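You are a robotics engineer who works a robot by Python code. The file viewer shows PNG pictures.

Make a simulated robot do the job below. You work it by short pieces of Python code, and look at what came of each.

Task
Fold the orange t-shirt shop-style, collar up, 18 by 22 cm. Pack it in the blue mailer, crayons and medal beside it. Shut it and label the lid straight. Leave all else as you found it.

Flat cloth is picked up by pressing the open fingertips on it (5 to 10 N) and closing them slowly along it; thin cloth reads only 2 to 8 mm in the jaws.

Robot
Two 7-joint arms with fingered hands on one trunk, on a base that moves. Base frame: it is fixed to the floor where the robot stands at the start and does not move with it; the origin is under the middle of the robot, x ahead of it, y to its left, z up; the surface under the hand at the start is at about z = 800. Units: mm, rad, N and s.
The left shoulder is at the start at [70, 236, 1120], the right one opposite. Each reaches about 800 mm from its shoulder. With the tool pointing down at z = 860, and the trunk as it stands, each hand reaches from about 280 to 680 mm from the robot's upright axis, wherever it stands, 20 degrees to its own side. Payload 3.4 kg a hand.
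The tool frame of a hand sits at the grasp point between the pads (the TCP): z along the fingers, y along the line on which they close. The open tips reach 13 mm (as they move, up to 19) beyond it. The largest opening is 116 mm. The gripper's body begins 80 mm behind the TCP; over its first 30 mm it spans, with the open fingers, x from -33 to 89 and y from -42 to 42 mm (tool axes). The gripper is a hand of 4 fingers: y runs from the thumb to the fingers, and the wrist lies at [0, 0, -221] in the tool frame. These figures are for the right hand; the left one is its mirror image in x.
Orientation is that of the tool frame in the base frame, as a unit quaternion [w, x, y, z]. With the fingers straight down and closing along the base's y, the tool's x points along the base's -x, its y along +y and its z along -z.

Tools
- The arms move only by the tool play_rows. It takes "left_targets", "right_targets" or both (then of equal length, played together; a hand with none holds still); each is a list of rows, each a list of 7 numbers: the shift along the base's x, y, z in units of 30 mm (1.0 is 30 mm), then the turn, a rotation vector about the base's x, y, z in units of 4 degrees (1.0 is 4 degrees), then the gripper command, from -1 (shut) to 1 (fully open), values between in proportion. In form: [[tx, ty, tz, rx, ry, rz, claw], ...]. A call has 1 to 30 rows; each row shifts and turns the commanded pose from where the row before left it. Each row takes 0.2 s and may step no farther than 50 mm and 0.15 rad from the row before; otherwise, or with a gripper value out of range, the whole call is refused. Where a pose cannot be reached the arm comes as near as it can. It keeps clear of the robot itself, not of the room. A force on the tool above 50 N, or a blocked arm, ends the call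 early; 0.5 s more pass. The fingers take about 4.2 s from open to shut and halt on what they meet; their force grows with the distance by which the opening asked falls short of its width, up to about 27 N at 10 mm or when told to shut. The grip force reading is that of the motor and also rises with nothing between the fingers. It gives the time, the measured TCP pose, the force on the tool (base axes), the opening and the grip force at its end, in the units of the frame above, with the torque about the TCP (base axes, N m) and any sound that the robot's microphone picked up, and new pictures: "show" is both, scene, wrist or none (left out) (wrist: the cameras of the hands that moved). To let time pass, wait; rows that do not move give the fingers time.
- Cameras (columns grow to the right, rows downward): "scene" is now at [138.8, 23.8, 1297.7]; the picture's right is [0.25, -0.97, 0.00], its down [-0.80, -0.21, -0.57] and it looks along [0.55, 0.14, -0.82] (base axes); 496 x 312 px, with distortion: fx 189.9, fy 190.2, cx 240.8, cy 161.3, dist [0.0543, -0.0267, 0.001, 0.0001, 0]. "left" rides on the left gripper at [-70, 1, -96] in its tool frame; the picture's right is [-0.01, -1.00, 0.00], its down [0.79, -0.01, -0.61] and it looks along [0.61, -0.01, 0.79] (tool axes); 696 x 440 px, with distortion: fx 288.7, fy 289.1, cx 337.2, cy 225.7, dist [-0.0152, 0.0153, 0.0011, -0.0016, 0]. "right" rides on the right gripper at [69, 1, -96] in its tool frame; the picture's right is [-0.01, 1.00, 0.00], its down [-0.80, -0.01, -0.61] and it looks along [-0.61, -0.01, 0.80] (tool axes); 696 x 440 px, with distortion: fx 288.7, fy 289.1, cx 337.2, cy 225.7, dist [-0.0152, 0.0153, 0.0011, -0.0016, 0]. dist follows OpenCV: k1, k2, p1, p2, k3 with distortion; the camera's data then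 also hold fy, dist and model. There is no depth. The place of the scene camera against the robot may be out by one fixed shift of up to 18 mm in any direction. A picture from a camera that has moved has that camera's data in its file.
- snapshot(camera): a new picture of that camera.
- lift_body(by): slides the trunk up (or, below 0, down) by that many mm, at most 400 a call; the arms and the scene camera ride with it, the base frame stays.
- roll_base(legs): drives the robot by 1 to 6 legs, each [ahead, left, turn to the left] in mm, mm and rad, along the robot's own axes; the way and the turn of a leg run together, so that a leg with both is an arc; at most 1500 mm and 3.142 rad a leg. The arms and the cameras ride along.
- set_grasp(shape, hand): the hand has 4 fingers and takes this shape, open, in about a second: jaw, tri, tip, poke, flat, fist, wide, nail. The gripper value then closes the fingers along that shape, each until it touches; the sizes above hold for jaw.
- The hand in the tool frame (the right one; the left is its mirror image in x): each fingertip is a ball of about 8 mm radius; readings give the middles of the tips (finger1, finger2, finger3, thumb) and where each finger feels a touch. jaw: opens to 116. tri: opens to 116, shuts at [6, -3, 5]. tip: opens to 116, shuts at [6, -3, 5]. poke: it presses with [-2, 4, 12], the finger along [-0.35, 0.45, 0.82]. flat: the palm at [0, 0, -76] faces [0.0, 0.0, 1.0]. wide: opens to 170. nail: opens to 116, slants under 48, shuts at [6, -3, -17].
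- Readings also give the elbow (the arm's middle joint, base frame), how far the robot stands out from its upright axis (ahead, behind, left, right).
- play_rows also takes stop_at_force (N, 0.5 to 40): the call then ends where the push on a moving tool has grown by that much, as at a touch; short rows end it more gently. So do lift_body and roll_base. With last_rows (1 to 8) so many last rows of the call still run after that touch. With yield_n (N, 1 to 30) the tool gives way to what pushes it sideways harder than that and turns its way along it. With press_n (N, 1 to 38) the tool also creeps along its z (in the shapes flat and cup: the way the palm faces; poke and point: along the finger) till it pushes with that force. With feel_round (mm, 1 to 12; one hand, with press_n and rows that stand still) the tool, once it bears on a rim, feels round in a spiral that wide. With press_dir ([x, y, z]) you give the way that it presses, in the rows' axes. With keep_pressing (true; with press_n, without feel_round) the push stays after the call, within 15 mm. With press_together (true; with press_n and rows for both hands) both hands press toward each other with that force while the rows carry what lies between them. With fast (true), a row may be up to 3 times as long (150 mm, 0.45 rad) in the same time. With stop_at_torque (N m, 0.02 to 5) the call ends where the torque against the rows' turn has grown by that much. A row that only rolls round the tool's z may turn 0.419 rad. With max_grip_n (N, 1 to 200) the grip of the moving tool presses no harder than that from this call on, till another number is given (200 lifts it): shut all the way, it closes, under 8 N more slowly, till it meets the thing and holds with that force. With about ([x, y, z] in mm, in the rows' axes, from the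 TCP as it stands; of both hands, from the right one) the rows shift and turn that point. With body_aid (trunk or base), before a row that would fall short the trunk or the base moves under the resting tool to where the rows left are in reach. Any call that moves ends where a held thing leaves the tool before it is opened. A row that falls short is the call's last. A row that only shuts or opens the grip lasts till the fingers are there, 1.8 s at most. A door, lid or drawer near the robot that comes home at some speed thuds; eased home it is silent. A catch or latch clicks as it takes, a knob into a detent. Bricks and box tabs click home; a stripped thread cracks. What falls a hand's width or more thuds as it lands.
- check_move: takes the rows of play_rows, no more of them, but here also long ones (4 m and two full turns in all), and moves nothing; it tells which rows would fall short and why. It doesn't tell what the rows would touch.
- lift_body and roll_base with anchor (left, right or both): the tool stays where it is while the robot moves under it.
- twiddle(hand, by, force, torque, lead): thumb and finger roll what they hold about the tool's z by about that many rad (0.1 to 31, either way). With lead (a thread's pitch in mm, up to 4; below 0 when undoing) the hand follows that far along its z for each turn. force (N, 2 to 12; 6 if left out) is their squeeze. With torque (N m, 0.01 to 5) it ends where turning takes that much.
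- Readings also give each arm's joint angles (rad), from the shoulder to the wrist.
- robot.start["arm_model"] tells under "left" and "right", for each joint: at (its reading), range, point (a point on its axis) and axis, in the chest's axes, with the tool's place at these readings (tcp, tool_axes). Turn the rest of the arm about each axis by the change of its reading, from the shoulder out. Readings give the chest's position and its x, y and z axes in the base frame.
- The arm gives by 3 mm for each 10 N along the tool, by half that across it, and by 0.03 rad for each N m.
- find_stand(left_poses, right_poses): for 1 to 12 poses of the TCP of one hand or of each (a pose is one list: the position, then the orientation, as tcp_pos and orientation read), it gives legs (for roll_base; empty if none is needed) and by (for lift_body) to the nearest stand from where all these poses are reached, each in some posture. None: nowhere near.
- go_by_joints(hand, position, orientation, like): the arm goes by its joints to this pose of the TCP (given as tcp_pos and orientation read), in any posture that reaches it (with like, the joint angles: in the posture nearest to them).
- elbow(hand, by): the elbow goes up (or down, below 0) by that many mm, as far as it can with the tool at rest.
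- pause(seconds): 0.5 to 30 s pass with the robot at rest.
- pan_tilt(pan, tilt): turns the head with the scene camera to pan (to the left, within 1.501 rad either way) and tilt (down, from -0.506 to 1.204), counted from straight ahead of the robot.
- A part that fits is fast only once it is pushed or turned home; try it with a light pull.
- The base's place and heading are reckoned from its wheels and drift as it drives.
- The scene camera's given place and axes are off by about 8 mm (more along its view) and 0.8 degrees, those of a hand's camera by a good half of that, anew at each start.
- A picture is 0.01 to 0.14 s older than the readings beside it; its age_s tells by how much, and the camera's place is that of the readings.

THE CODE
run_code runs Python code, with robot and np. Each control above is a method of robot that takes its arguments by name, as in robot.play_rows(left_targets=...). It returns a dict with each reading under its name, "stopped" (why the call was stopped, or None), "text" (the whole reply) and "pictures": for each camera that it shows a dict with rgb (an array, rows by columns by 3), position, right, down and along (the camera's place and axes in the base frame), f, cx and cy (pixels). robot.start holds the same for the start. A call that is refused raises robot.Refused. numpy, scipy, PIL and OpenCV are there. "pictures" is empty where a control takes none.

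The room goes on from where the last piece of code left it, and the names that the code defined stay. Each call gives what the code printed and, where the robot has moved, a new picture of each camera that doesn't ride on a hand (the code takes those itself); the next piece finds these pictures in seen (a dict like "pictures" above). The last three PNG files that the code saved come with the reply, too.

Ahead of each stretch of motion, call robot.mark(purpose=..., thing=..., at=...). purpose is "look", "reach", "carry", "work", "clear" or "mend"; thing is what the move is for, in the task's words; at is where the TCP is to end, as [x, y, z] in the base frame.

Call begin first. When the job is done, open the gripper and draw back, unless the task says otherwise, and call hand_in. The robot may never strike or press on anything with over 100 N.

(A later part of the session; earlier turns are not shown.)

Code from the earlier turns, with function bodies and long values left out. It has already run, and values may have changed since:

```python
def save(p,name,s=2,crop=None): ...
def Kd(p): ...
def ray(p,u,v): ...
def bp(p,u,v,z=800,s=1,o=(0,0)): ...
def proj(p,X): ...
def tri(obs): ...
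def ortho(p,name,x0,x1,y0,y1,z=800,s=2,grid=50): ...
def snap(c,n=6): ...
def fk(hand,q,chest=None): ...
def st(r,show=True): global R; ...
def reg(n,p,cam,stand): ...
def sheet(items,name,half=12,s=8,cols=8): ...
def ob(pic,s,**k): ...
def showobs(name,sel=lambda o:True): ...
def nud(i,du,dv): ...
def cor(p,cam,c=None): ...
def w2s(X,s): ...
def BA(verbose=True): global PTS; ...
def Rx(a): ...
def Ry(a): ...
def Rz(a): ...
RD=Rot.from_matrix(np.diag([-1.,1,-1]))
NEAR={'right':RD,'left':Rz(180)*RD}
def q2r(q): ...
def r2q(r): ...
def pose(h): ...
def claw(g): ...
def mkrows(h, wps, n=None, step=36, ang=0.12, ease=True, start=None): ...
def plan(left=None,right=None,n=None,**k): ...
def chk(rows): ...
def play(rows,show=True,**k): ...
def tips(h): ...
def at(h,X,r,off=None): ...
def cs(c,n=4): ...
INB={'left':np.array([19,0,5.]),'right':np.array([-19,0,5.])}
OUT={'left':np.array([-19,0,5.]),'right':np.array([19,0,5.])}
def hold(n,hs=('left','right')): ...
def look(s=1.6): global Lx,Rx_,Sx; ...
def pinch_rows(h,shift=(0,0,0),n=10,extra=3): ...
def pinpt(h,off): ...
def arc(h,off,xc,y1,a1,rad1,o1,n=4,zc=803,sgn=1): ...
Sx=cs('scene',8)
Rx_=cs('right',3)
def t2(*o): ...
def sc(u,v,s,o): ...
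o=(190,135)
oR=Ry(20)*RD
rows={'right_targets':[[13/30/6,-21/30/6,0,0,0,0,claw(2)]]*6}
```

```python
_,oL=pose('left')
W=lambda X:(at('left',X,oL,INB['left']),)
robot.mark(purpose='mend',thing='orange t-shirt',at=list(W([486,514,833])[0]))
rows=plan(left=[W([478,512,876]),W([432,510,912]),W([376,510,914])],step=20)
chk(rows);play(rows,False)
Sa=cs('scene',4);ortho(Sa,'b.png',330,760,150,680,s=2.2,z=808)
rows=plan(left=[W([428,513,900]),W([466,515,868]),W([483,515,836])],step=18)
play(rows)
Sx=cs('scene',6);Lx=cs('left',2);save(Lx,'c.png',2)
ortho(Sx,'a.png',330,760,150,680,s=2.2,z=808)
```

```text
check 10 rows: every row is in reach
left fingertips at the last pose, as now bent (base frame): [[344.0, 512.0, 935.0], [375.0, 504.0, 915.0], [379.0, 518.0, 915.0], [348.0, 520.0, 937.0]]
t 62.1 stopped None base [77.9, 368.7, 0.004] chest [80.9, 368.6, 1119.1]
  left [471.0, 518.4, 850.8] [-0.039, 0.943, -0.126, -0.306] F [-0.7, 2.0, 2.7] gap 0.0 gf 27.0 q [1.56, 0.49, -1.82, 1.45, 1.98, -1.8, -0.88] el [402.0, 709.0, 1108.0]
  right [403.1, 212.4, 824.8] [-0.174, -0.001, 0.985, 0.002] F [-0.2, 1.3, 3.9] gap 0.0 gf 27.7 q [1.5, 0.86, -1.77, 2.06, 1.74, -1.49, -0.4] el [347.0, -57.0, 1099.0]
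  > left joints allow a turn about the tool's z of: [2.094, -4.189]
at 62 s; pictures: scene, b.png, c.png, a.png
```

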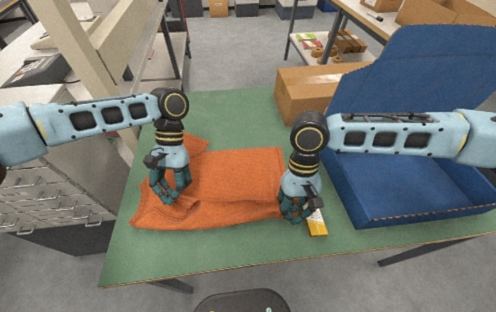

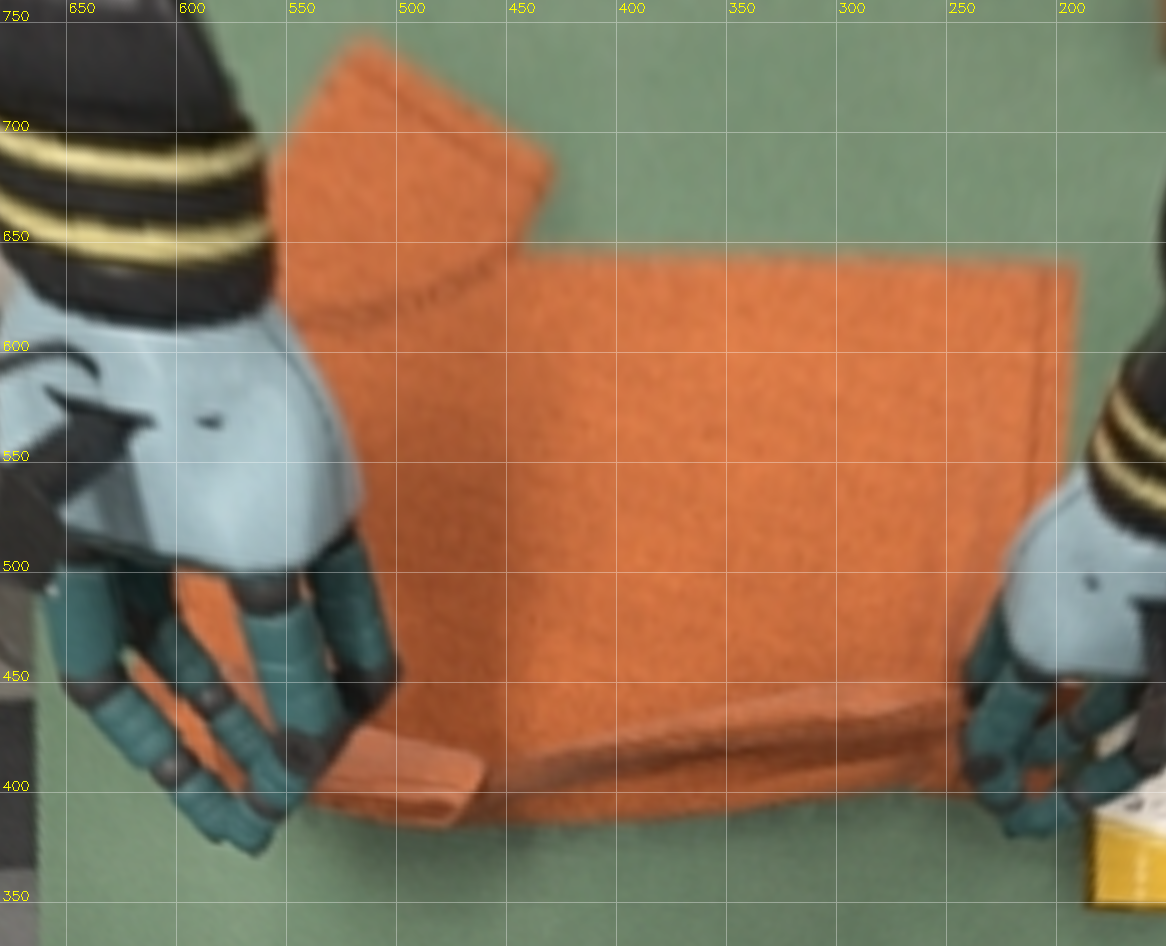

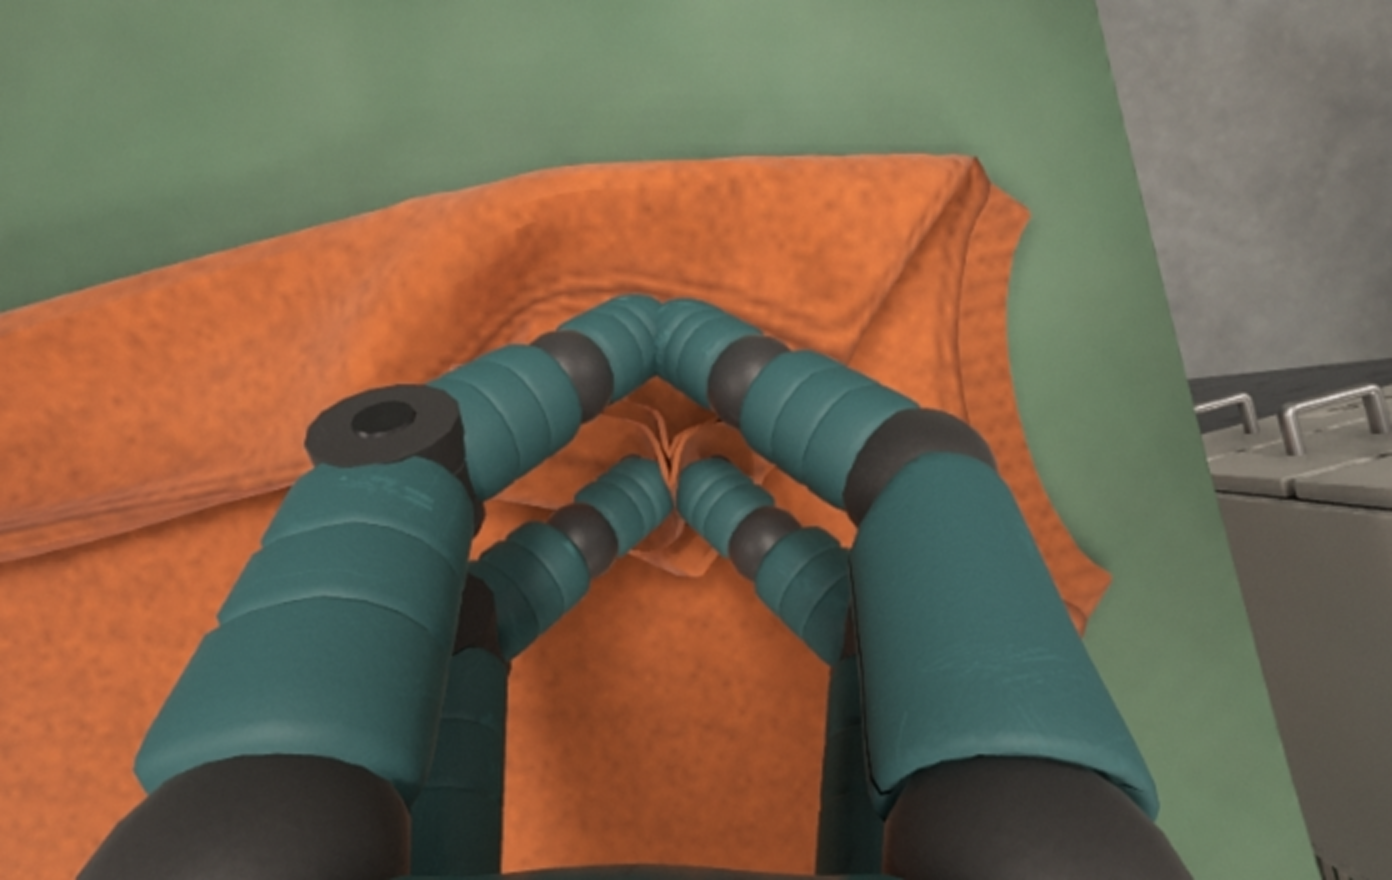

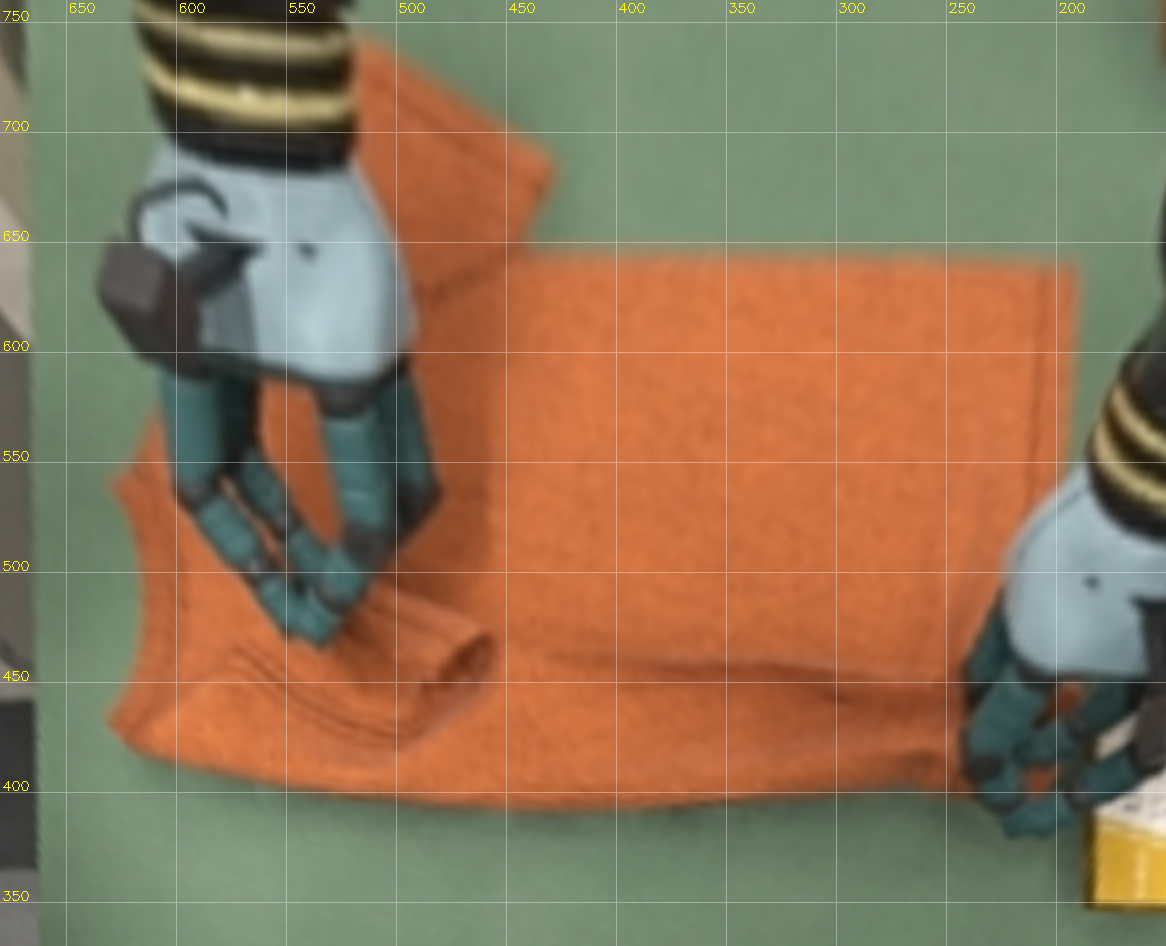

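```python
robot.mark(purpose='clear',thing='orange t-shirt',at=list(W([505,515,836])[0]))
oL2=Rz(-22)*Ry(42)*NEAR['left']
W2=lambda X,g:(at('left',X,oL2,INB['left']),oL2,g)
play(plan(left=[W2([493,515,835],0)],n=3),False)
play(plan(left=[W2([497,515,834],12),W2([507,512,836],50)],n=8,ease=False))
Sx=cs('scene',6);Lx=cs('left',2);save(Lx,'c.png',2)
ortho(Sx,'a.png',330,760,150,680,s=2.2,z=808)
```

```text
t 65.5 stopped None base [77.9, 368.7, 0.004] chest [81.1, 368.4, 1120.5]
  left [497.6, 516.0, 852.2] [-0.069, 0.917, -0.178, -0.352] F [-1.0, 3.7, 1.4] gap 49.2 gf 0.0 q [1.56, 0.29, -1.91, 1.15, 2.02, -1.92, -1.11] el [417.0, 657.0, 1109.0]
  right [403.1, 212.2, 824.8] [-0.174, -0.001, 0.985, 0.002] F [-0.2, 1.4, 4.2] gap 0.0 gf 27.7 q [1.5, 0.86, -1.77, 2.06, 1.73, -1.49, -0.4] el [347.0, -57.0, 1100.0]
  > left joints allow a turn about the tool's z of: [1.92, -4.363]
at 66 s; pictures: scene, c.png, a.png
```

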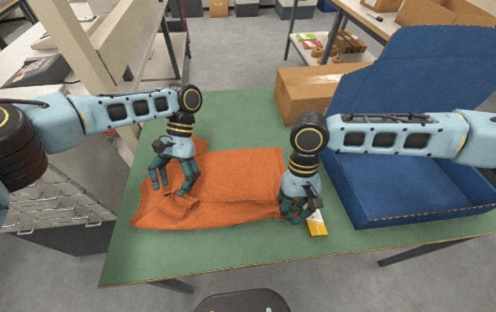

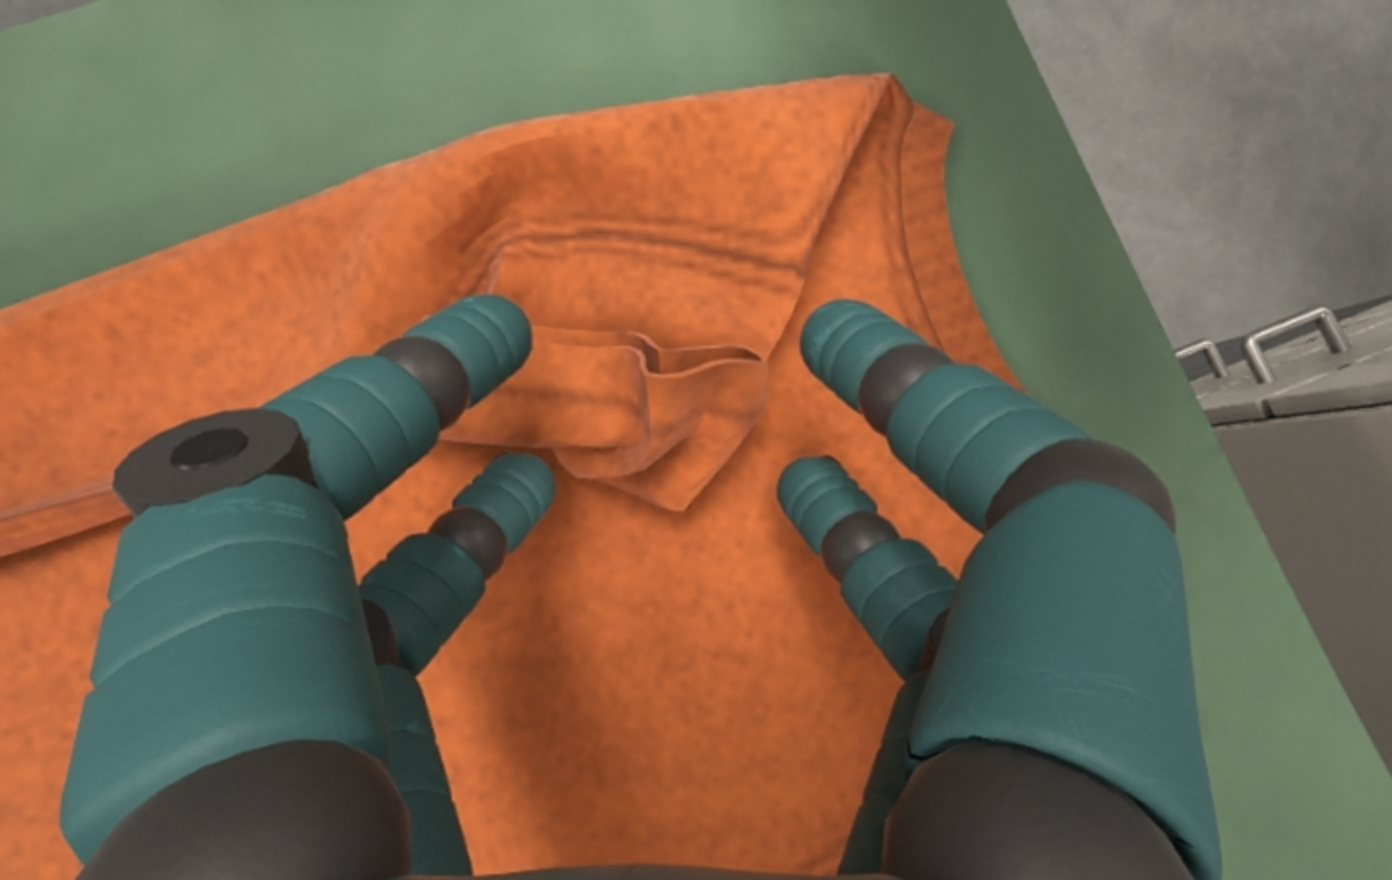

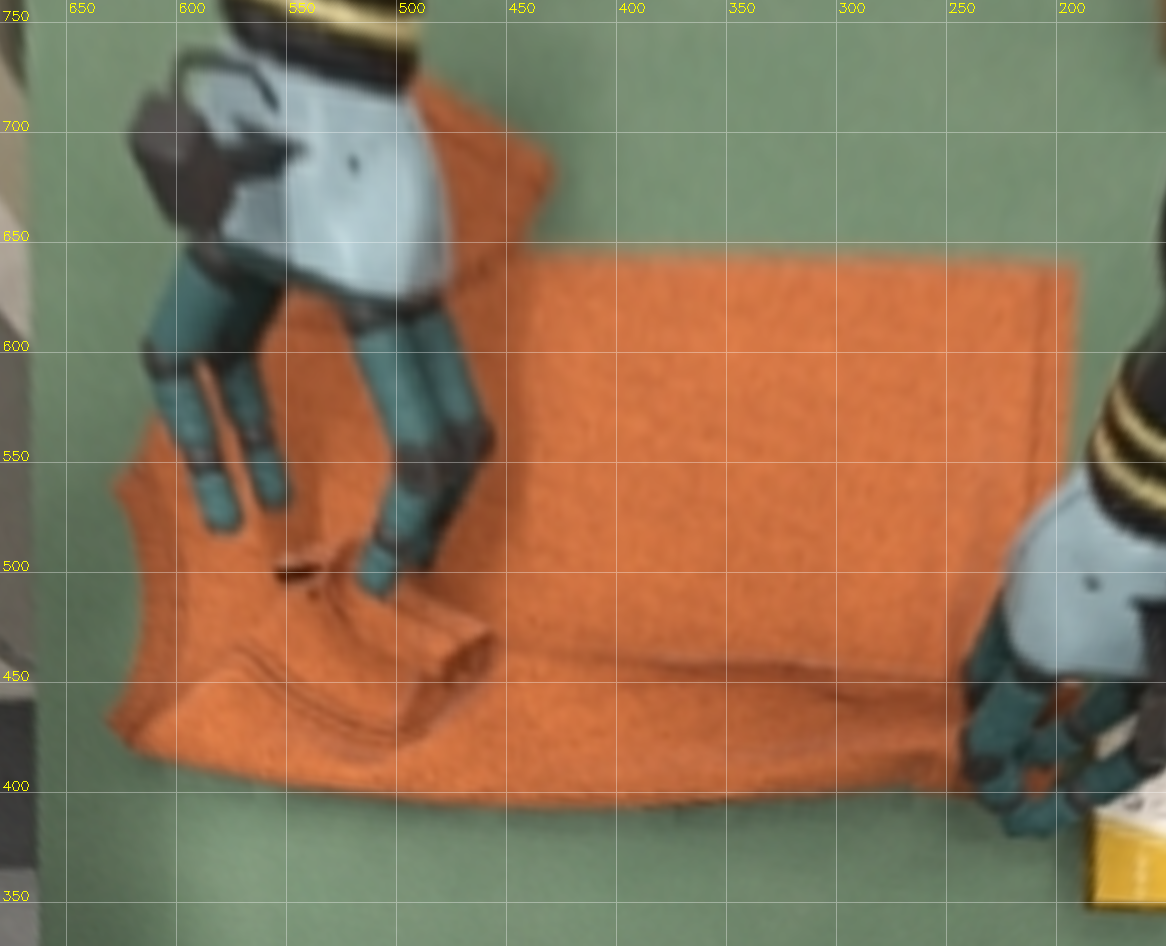

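```python
for uv in [(530,327),(645,345),(765,360),(440,440),(600,478),(685,510),(500,243),(803,272)]: print(uv,bp(Lx,*uv,820,2),bp(Lx,*uv,810,2))
save(Sx,'a.png',12,(125,165,225,240))
save(Lx,'b.png',5,(190,90,440,280))
o=(125,165)
```

```text
(530, 327) [454.9 493.7 820. ] [451.2 492.5 810. ]
(645, 345) [470.2 520.  820. ] [467.6 520.6 810. ]
(765, 360) [485.3 547.8 820. ] [483.6 550.2 810. ]
(440, 440) [474.3 462.  820. ] [471.9 458.7 810. ]
(600, 478) [498.3 496.8 820. ] [497.6 495.8 810. ]
(685, 510) [513.8 514.1 820. ] [514.1 514.2 810. ]
(500, 243) [430.6 494.2 820. ] [425.3 493.  810. ]
(803, 272) [467.  566.1 820. ] [464.1 569.8 810. ]
at 66 s; pictures: a.png, b.png
```

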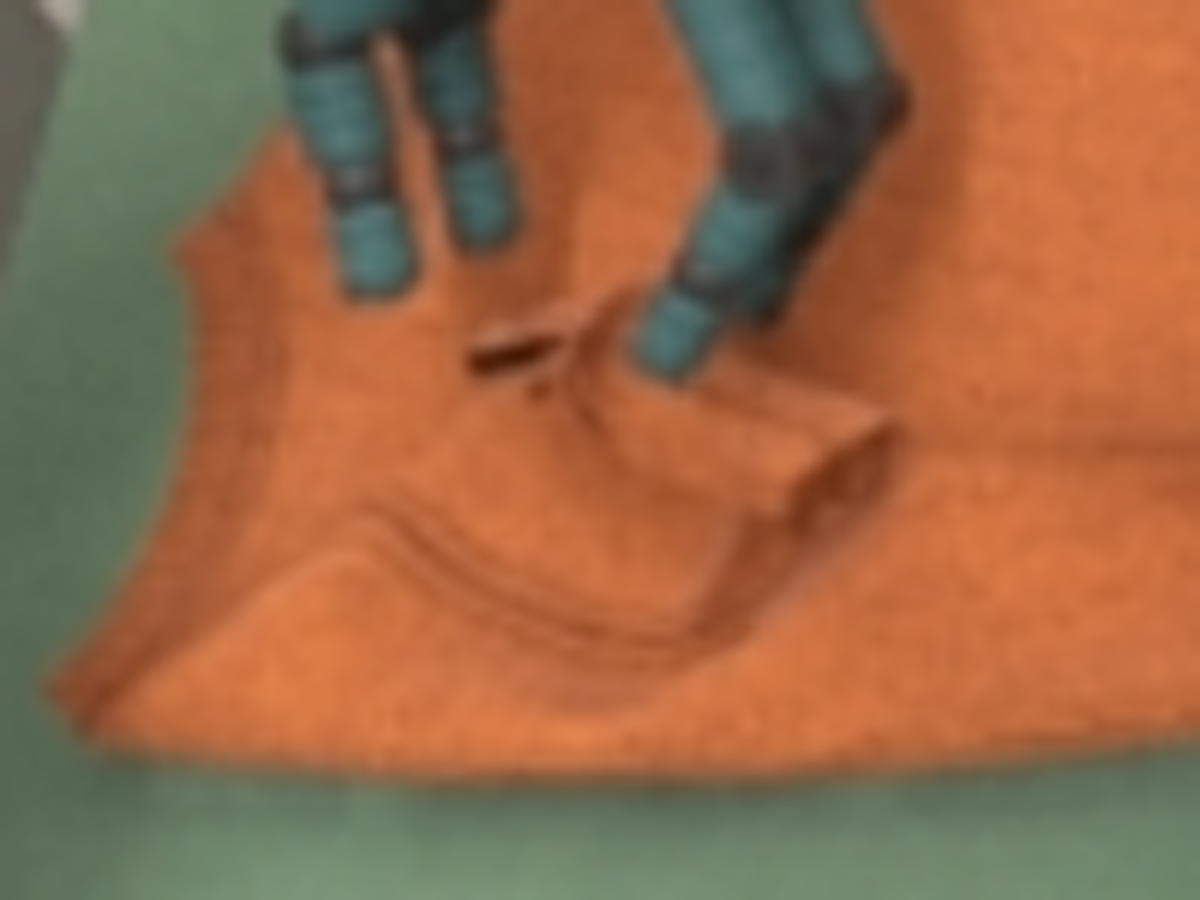

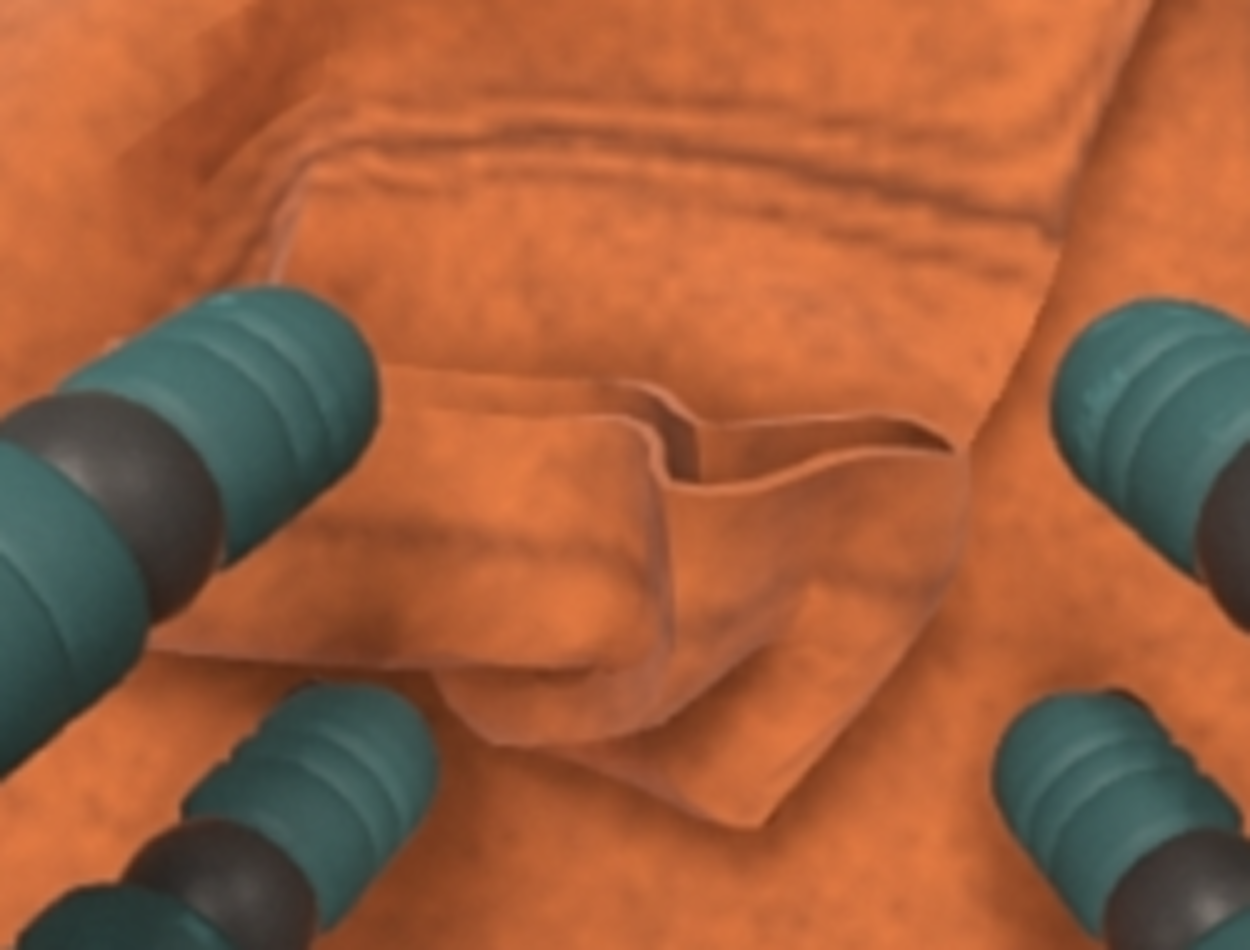

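```python
oc=Rz(-26)*Ry(12)*NEAR['left']
Wc=lambda X,g=22,o=None:(at('left',X,o or oc,INB['left']),o or oc,g)
robot.mark(purpose='mend',thing='orange t-shirt',at=list(Wc([556,470,822])[0]))
rows=plan(left=[Wc([495,516,862],40,Rz(-24)*Ry(30)*NEAR['left']),Wc([452,525,858],22),Wc([444,526,836]),Wc([450,523,823]),Wc([500,498,821]),Wc([556,470,821])],step=16)
chk(rows);play(rows)
Sx=cs('scene',6);Lx=cs('left',2);save(Lx,'c.png',2)
ortho(Sx,'a.png',330,760,150,680,s=2.2,z=808)
```

```text
check 16 rows: every row is in reach
left fingertips at the last pose, as now bent (base frame): [[508.0, 457.0, 829.0], [541.0, 440.0, 821.0], [570.0, 500.0, 821.0], [537.0, 516.0, 829.0]]
t 69.5 stopped None base [77.9, 368.7, 0.004] chest [80.9, 368.6, 1121.0]
  left [540.1, 477.6, 830.5] [-0.025, 0.969, -0.225, -0.102] F [0.1, 0.3, 1.2] gap 21.4 gf 0.0 q [1.62, 0.44, -1.86, 1.5, 1.75, -1.48, -1.0] el [407.0, 697.0, 1125.0]
  right [403.1, 212.3, 824.8] [-0.174, -0.001, 0.985, 0.002] F [-0.3, 1.0, 3.7] gap 0.0 gf 27.4 q [1.5, 0.86, -1.77, 2.06, 1.73, -1.49, -0.4] el [347.0, -57.0, 1100.0]
  > left joints allow a turn about the tool's z of: [1.92, -4.189]
at 70 s; pictures: scene, c.png, a.png
```

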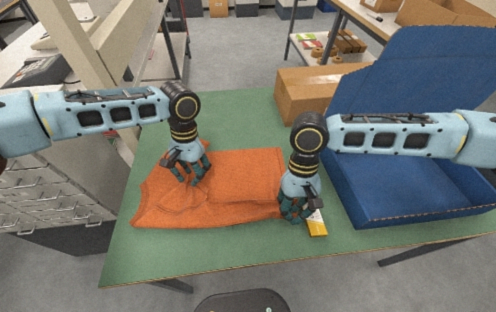

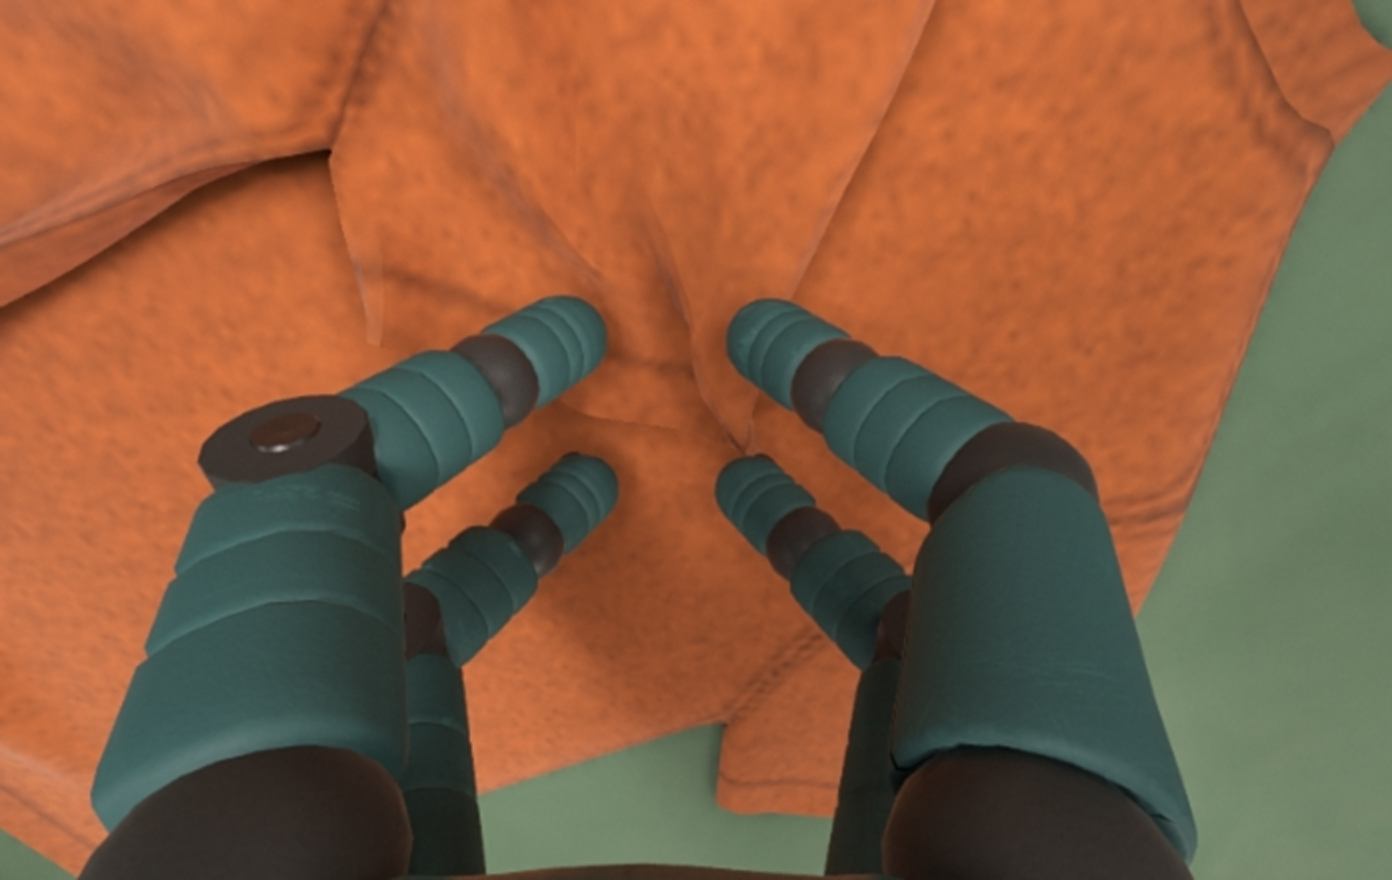

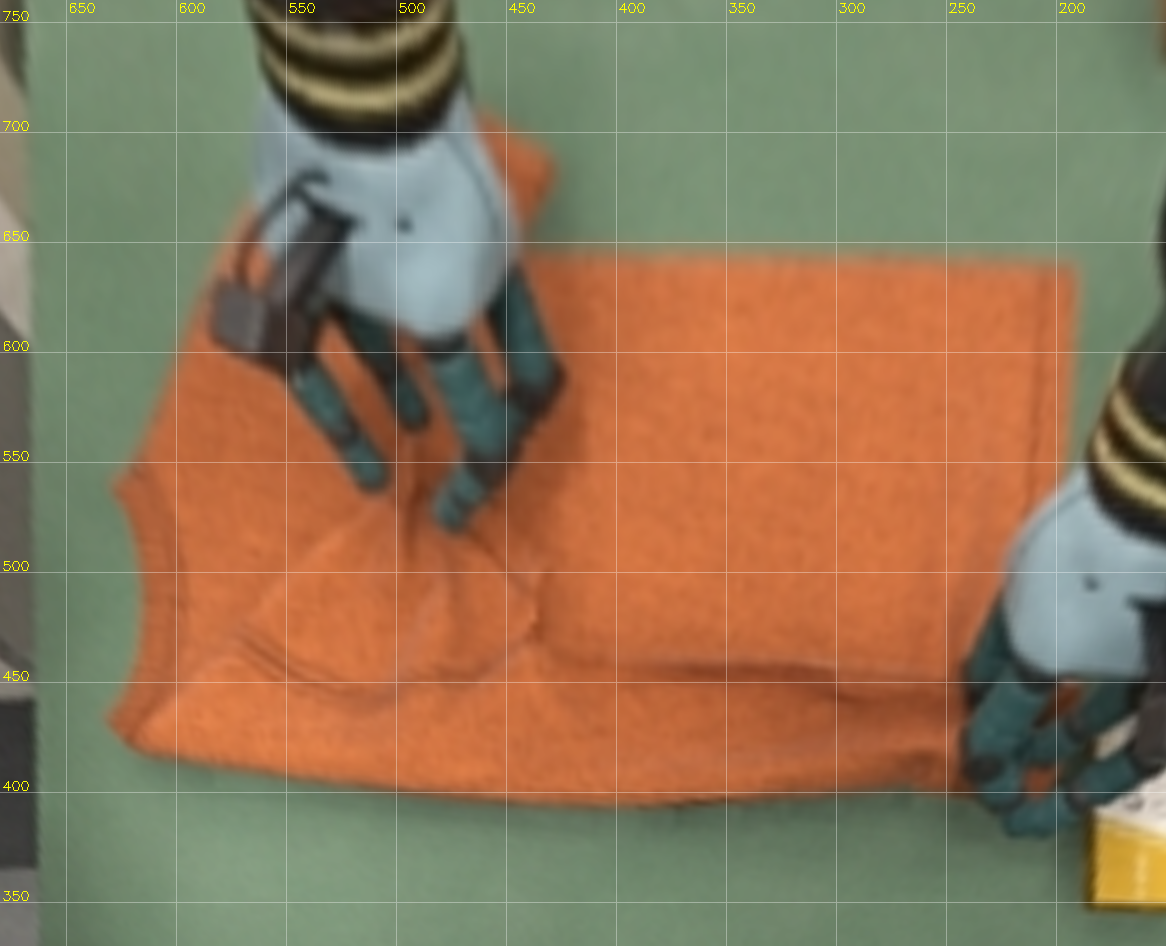

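```python
oL=Rz(-33)*Ry(-15)*NEAR['left'];oR=Ry(-20)*RD;o20=Ry(18)*RD
robot.mark(purpose='reach',thing='orange t-shirt',at=list(at('left',[717,488,812],oL,OUT['left'])))
rows=plan(left=[([600,470,868],Rz(-28)*Ry(2)*NEAR['left'],28),(at('left',[712,491,850],oL,OUT['left']),oL,34)],
          right=[(at('right',[421,214,823],o20,INB['right']),o20,4),(at('right',[440,232,821],o20,INB['right']),o20,24),(at('right',[484,244,820],o20,INB['right']),o20,34),([545,240,865],Ry(-2)*RD,34),(at('right',[628,227,850],oR,OUT['right']),oR,34)],step=20)
chk(rows);play(rows)
look(2)
ortho(Sx,'a.png',330,760,150,680,s=2.2,z=808)
```

```text
check 15 rows: every row is in reach
left fingertips at the last pose, as now bent (base frame): [[701.0, 475.0, 850.0], [732.0, 455.0, 860.0], [753.0, 487.0, 860.0], [722.0, 507.0, 850.0]]
right fingertips at the last pose, as now bent (base frame): [[628.0, 235.0, 849.0], [664.0, 231.0, 861.0], [664.0, 221.0, 862.0], [628.0, 226.0, 849.0]]
t 73.2 stopped None base [77.9, 368.7, 0.004] chest [82.1, 368.3, 1120.5]
  left [726.8, 481.5, 859.2] [0.038, 0.95, -0.282, 0.127] F [0.5, -0.6, -1.4] gap 32.0 gf 0.1 q [1.58, 0.33, -1.75, 0.97, 1.66, -1.16, -1.52] el [415.0, 668.0, 1117.0]
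  right [644.0, 226.7, 860.2] [0.171, 0.002, 0.985, 0.0] F [0.1, 0.2, -0.2] gap 33.6 gf 0.0 q [1.6, 0.66, -1.76, 1.67, 1.26, -1.23, -0.48] el [383.0, -11.0, 1122.0]
  > left joints allow a turn about the tool's z of: [1.396, -4.538]
  > right joints allow a turn about the tool's z of: [4.363, -2.443]
at 73 s; pictures: scene, b.png, c.png, a.png
```

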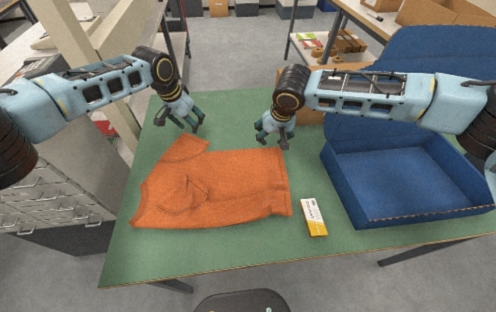

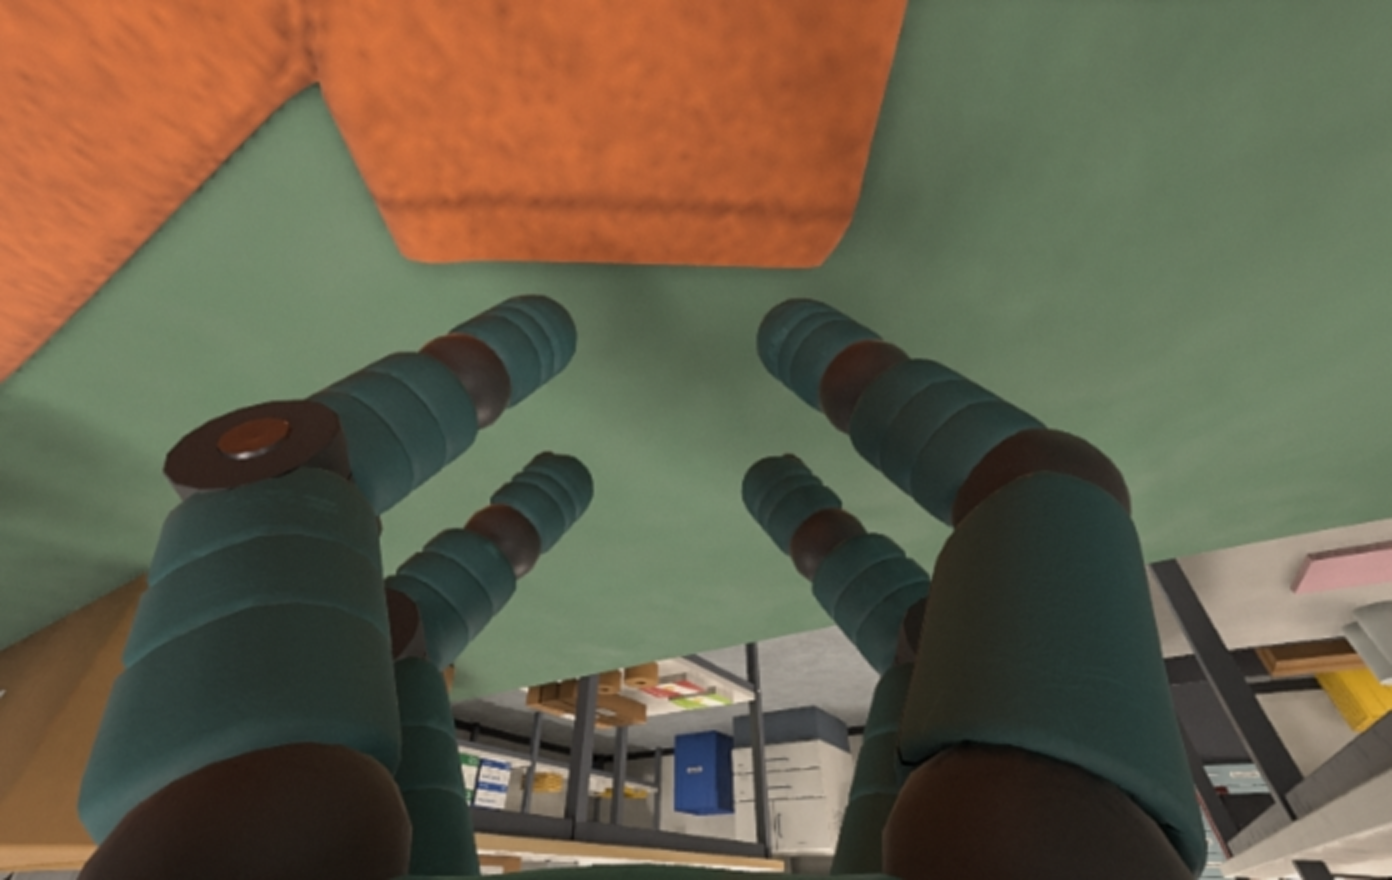

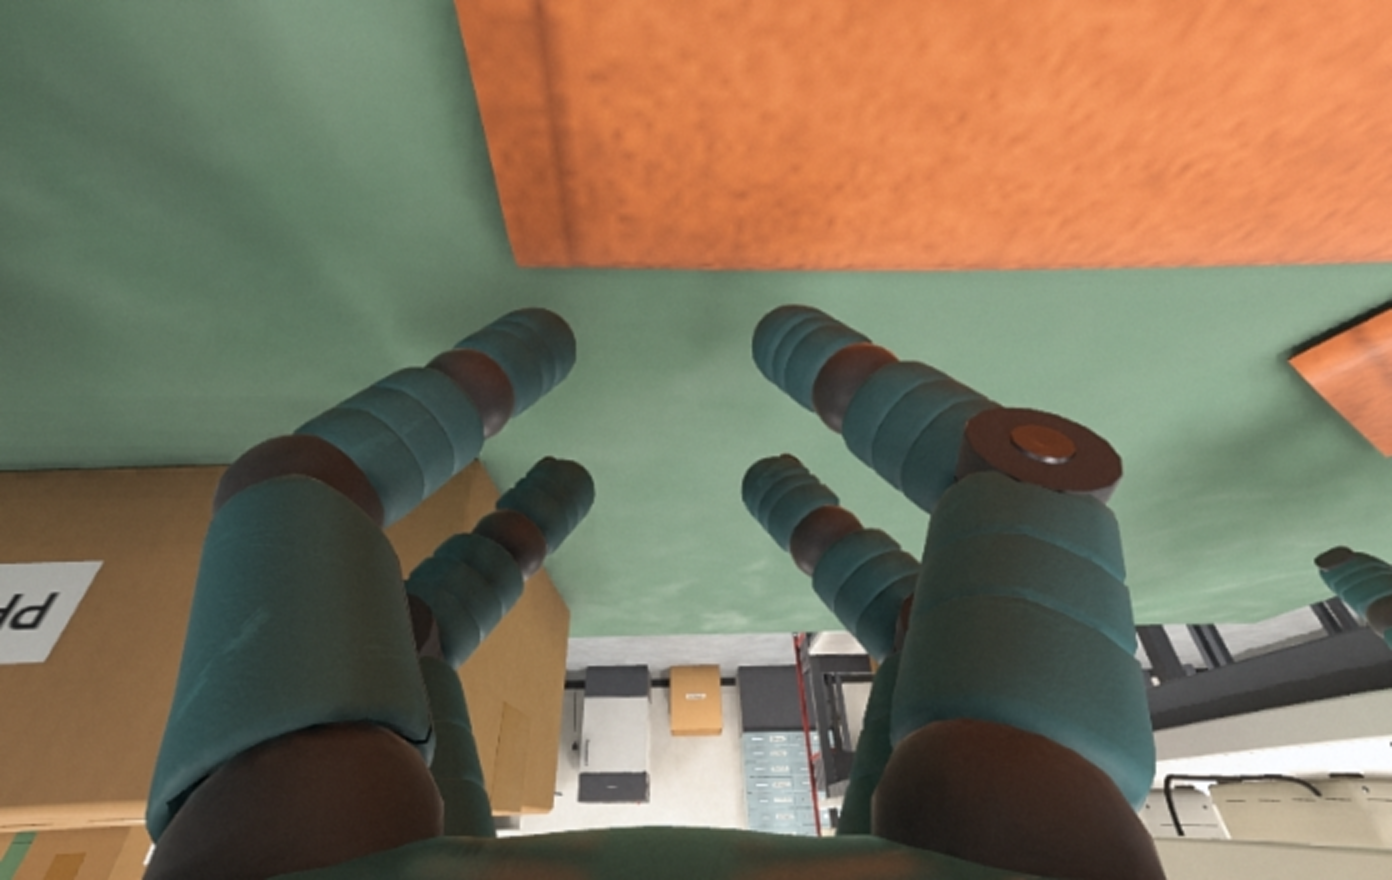

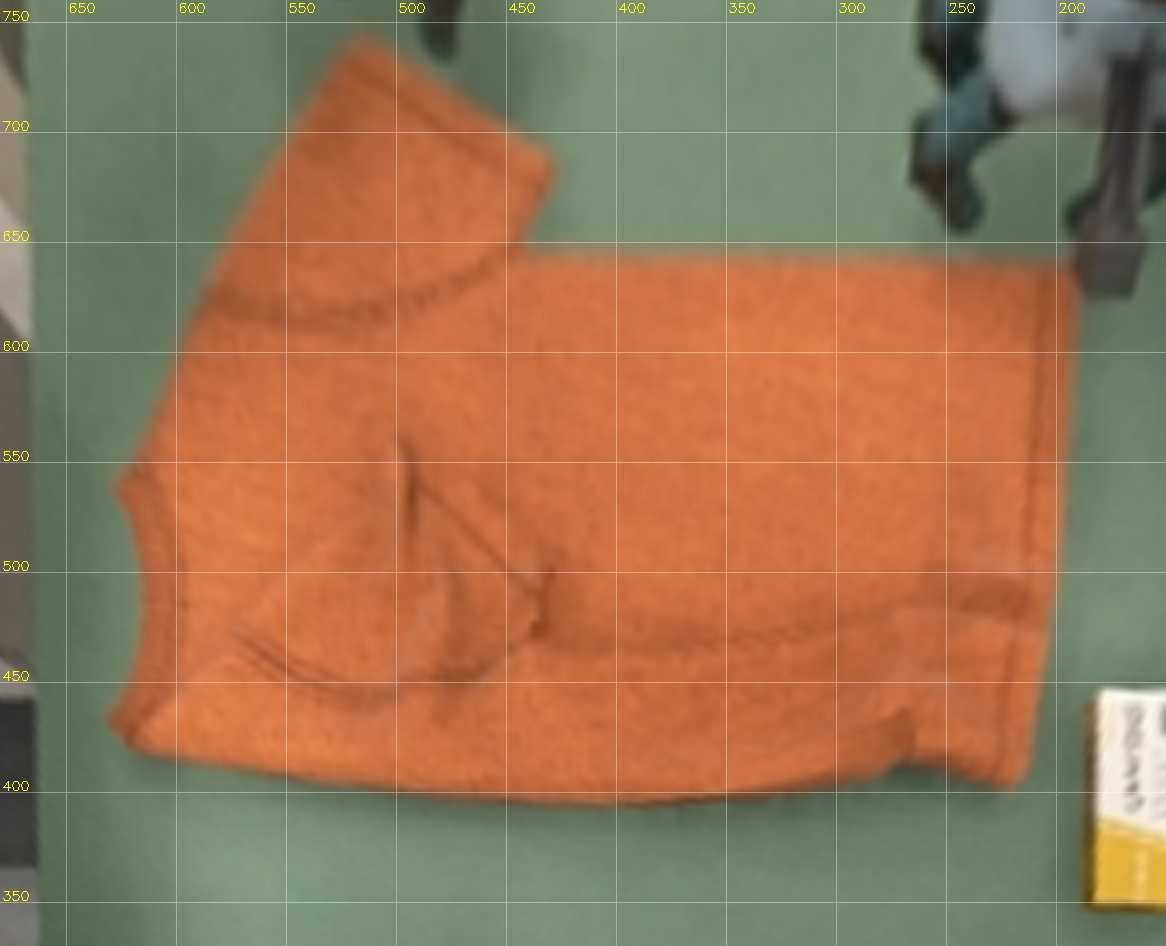

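```python
cF=bp(Lx,408,262,805,2);tF=bp(Lx,822,268,805,2);hF=bp(Rx_,516,267,804,2)
print(cF,tF,bp(Lx,319,82,804,2),hF,bp(Rx_,900,270,804,2))
u=(tF-cF)/np.linalg.norm(tF-cF);nn=np.array([u[1],-u[0],0]);yaw=-np.degrees(np.arctan2(u[0],u[1]))
XL=tF-37*u-10*nn;XR=hF+[-10,37,0];print(yaw,XL,XR)
oL=Rz(yaw)*Ry(-15)*NEAR['left']
rows=plan(left=[(at('left',[*XL[:2],830],oL,OUT['left']),oL,36),(at('left',[*XL[:2],814],oL,OUT['left']),oL,36)],
          right=[(at('right',[*XR[:2],830],oR,OUT['right']),oR,36),(at('right',[*XR[:2],814],oR,OUT['right']),oR,36)],step=12)
play(rows,False)
play(hold(4),press_n=7,press_dir=[0,0,-1])
for h in ('left','right'): print(tips(h))
look()
```

```text
[688.  425.7 805. ] [746.3 515.  805. ] [651.7 445.3 804. ] [644.6 188.3 804. ] [648.4 290.9 804. ]
-33.138733739229785 [717.7   489.485 805.   ] [634.6 225.3 804. ]
t 77.2 stopped None base [77.9, 368.7, 0.004] chest [79.9, 368.2, 1120.6]
  left [731.0, 480.1, 818.6] [0.035, 0.951, -0.282, 0.124] F [2.3, -2.1, 8.1] gap 35.9 gf 0.0 q [1.49, 0.27, -1.75, 0.86, 1.64, -1.11, -1.56] el [417.0, 651.0, 1093.0]
  right [650.7, 225.0, 821.6] [0.175, 0.0, 0.985, -0.001] F [0.9, -0.8, 7.6] gap 35.9 gf 0.1 q [1.52, 0.62, -1.78, 1.6, 1.2, -1.15, -0.48] el [386.0, -4.0, 1103.0]
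  > left joints allow a turn about the tool's z of: [1.396, -4.538]
  > right joints allow a turn about the tool's z of: [3.665, -2.618]
[[703.1 469.3 810.2]
 [733.7 447.1 817.6]
 [762.1 490.5 819.2]
 [730.7 511.6 809.9]]
[[634.9 251.2 809.6]
 [670.5 250.6 822.8]
 [670.1 200.  823.8]
 [635.3 199.  810. ]]
at 77 s; pictures: scene, a.png, b.png, c.png
```

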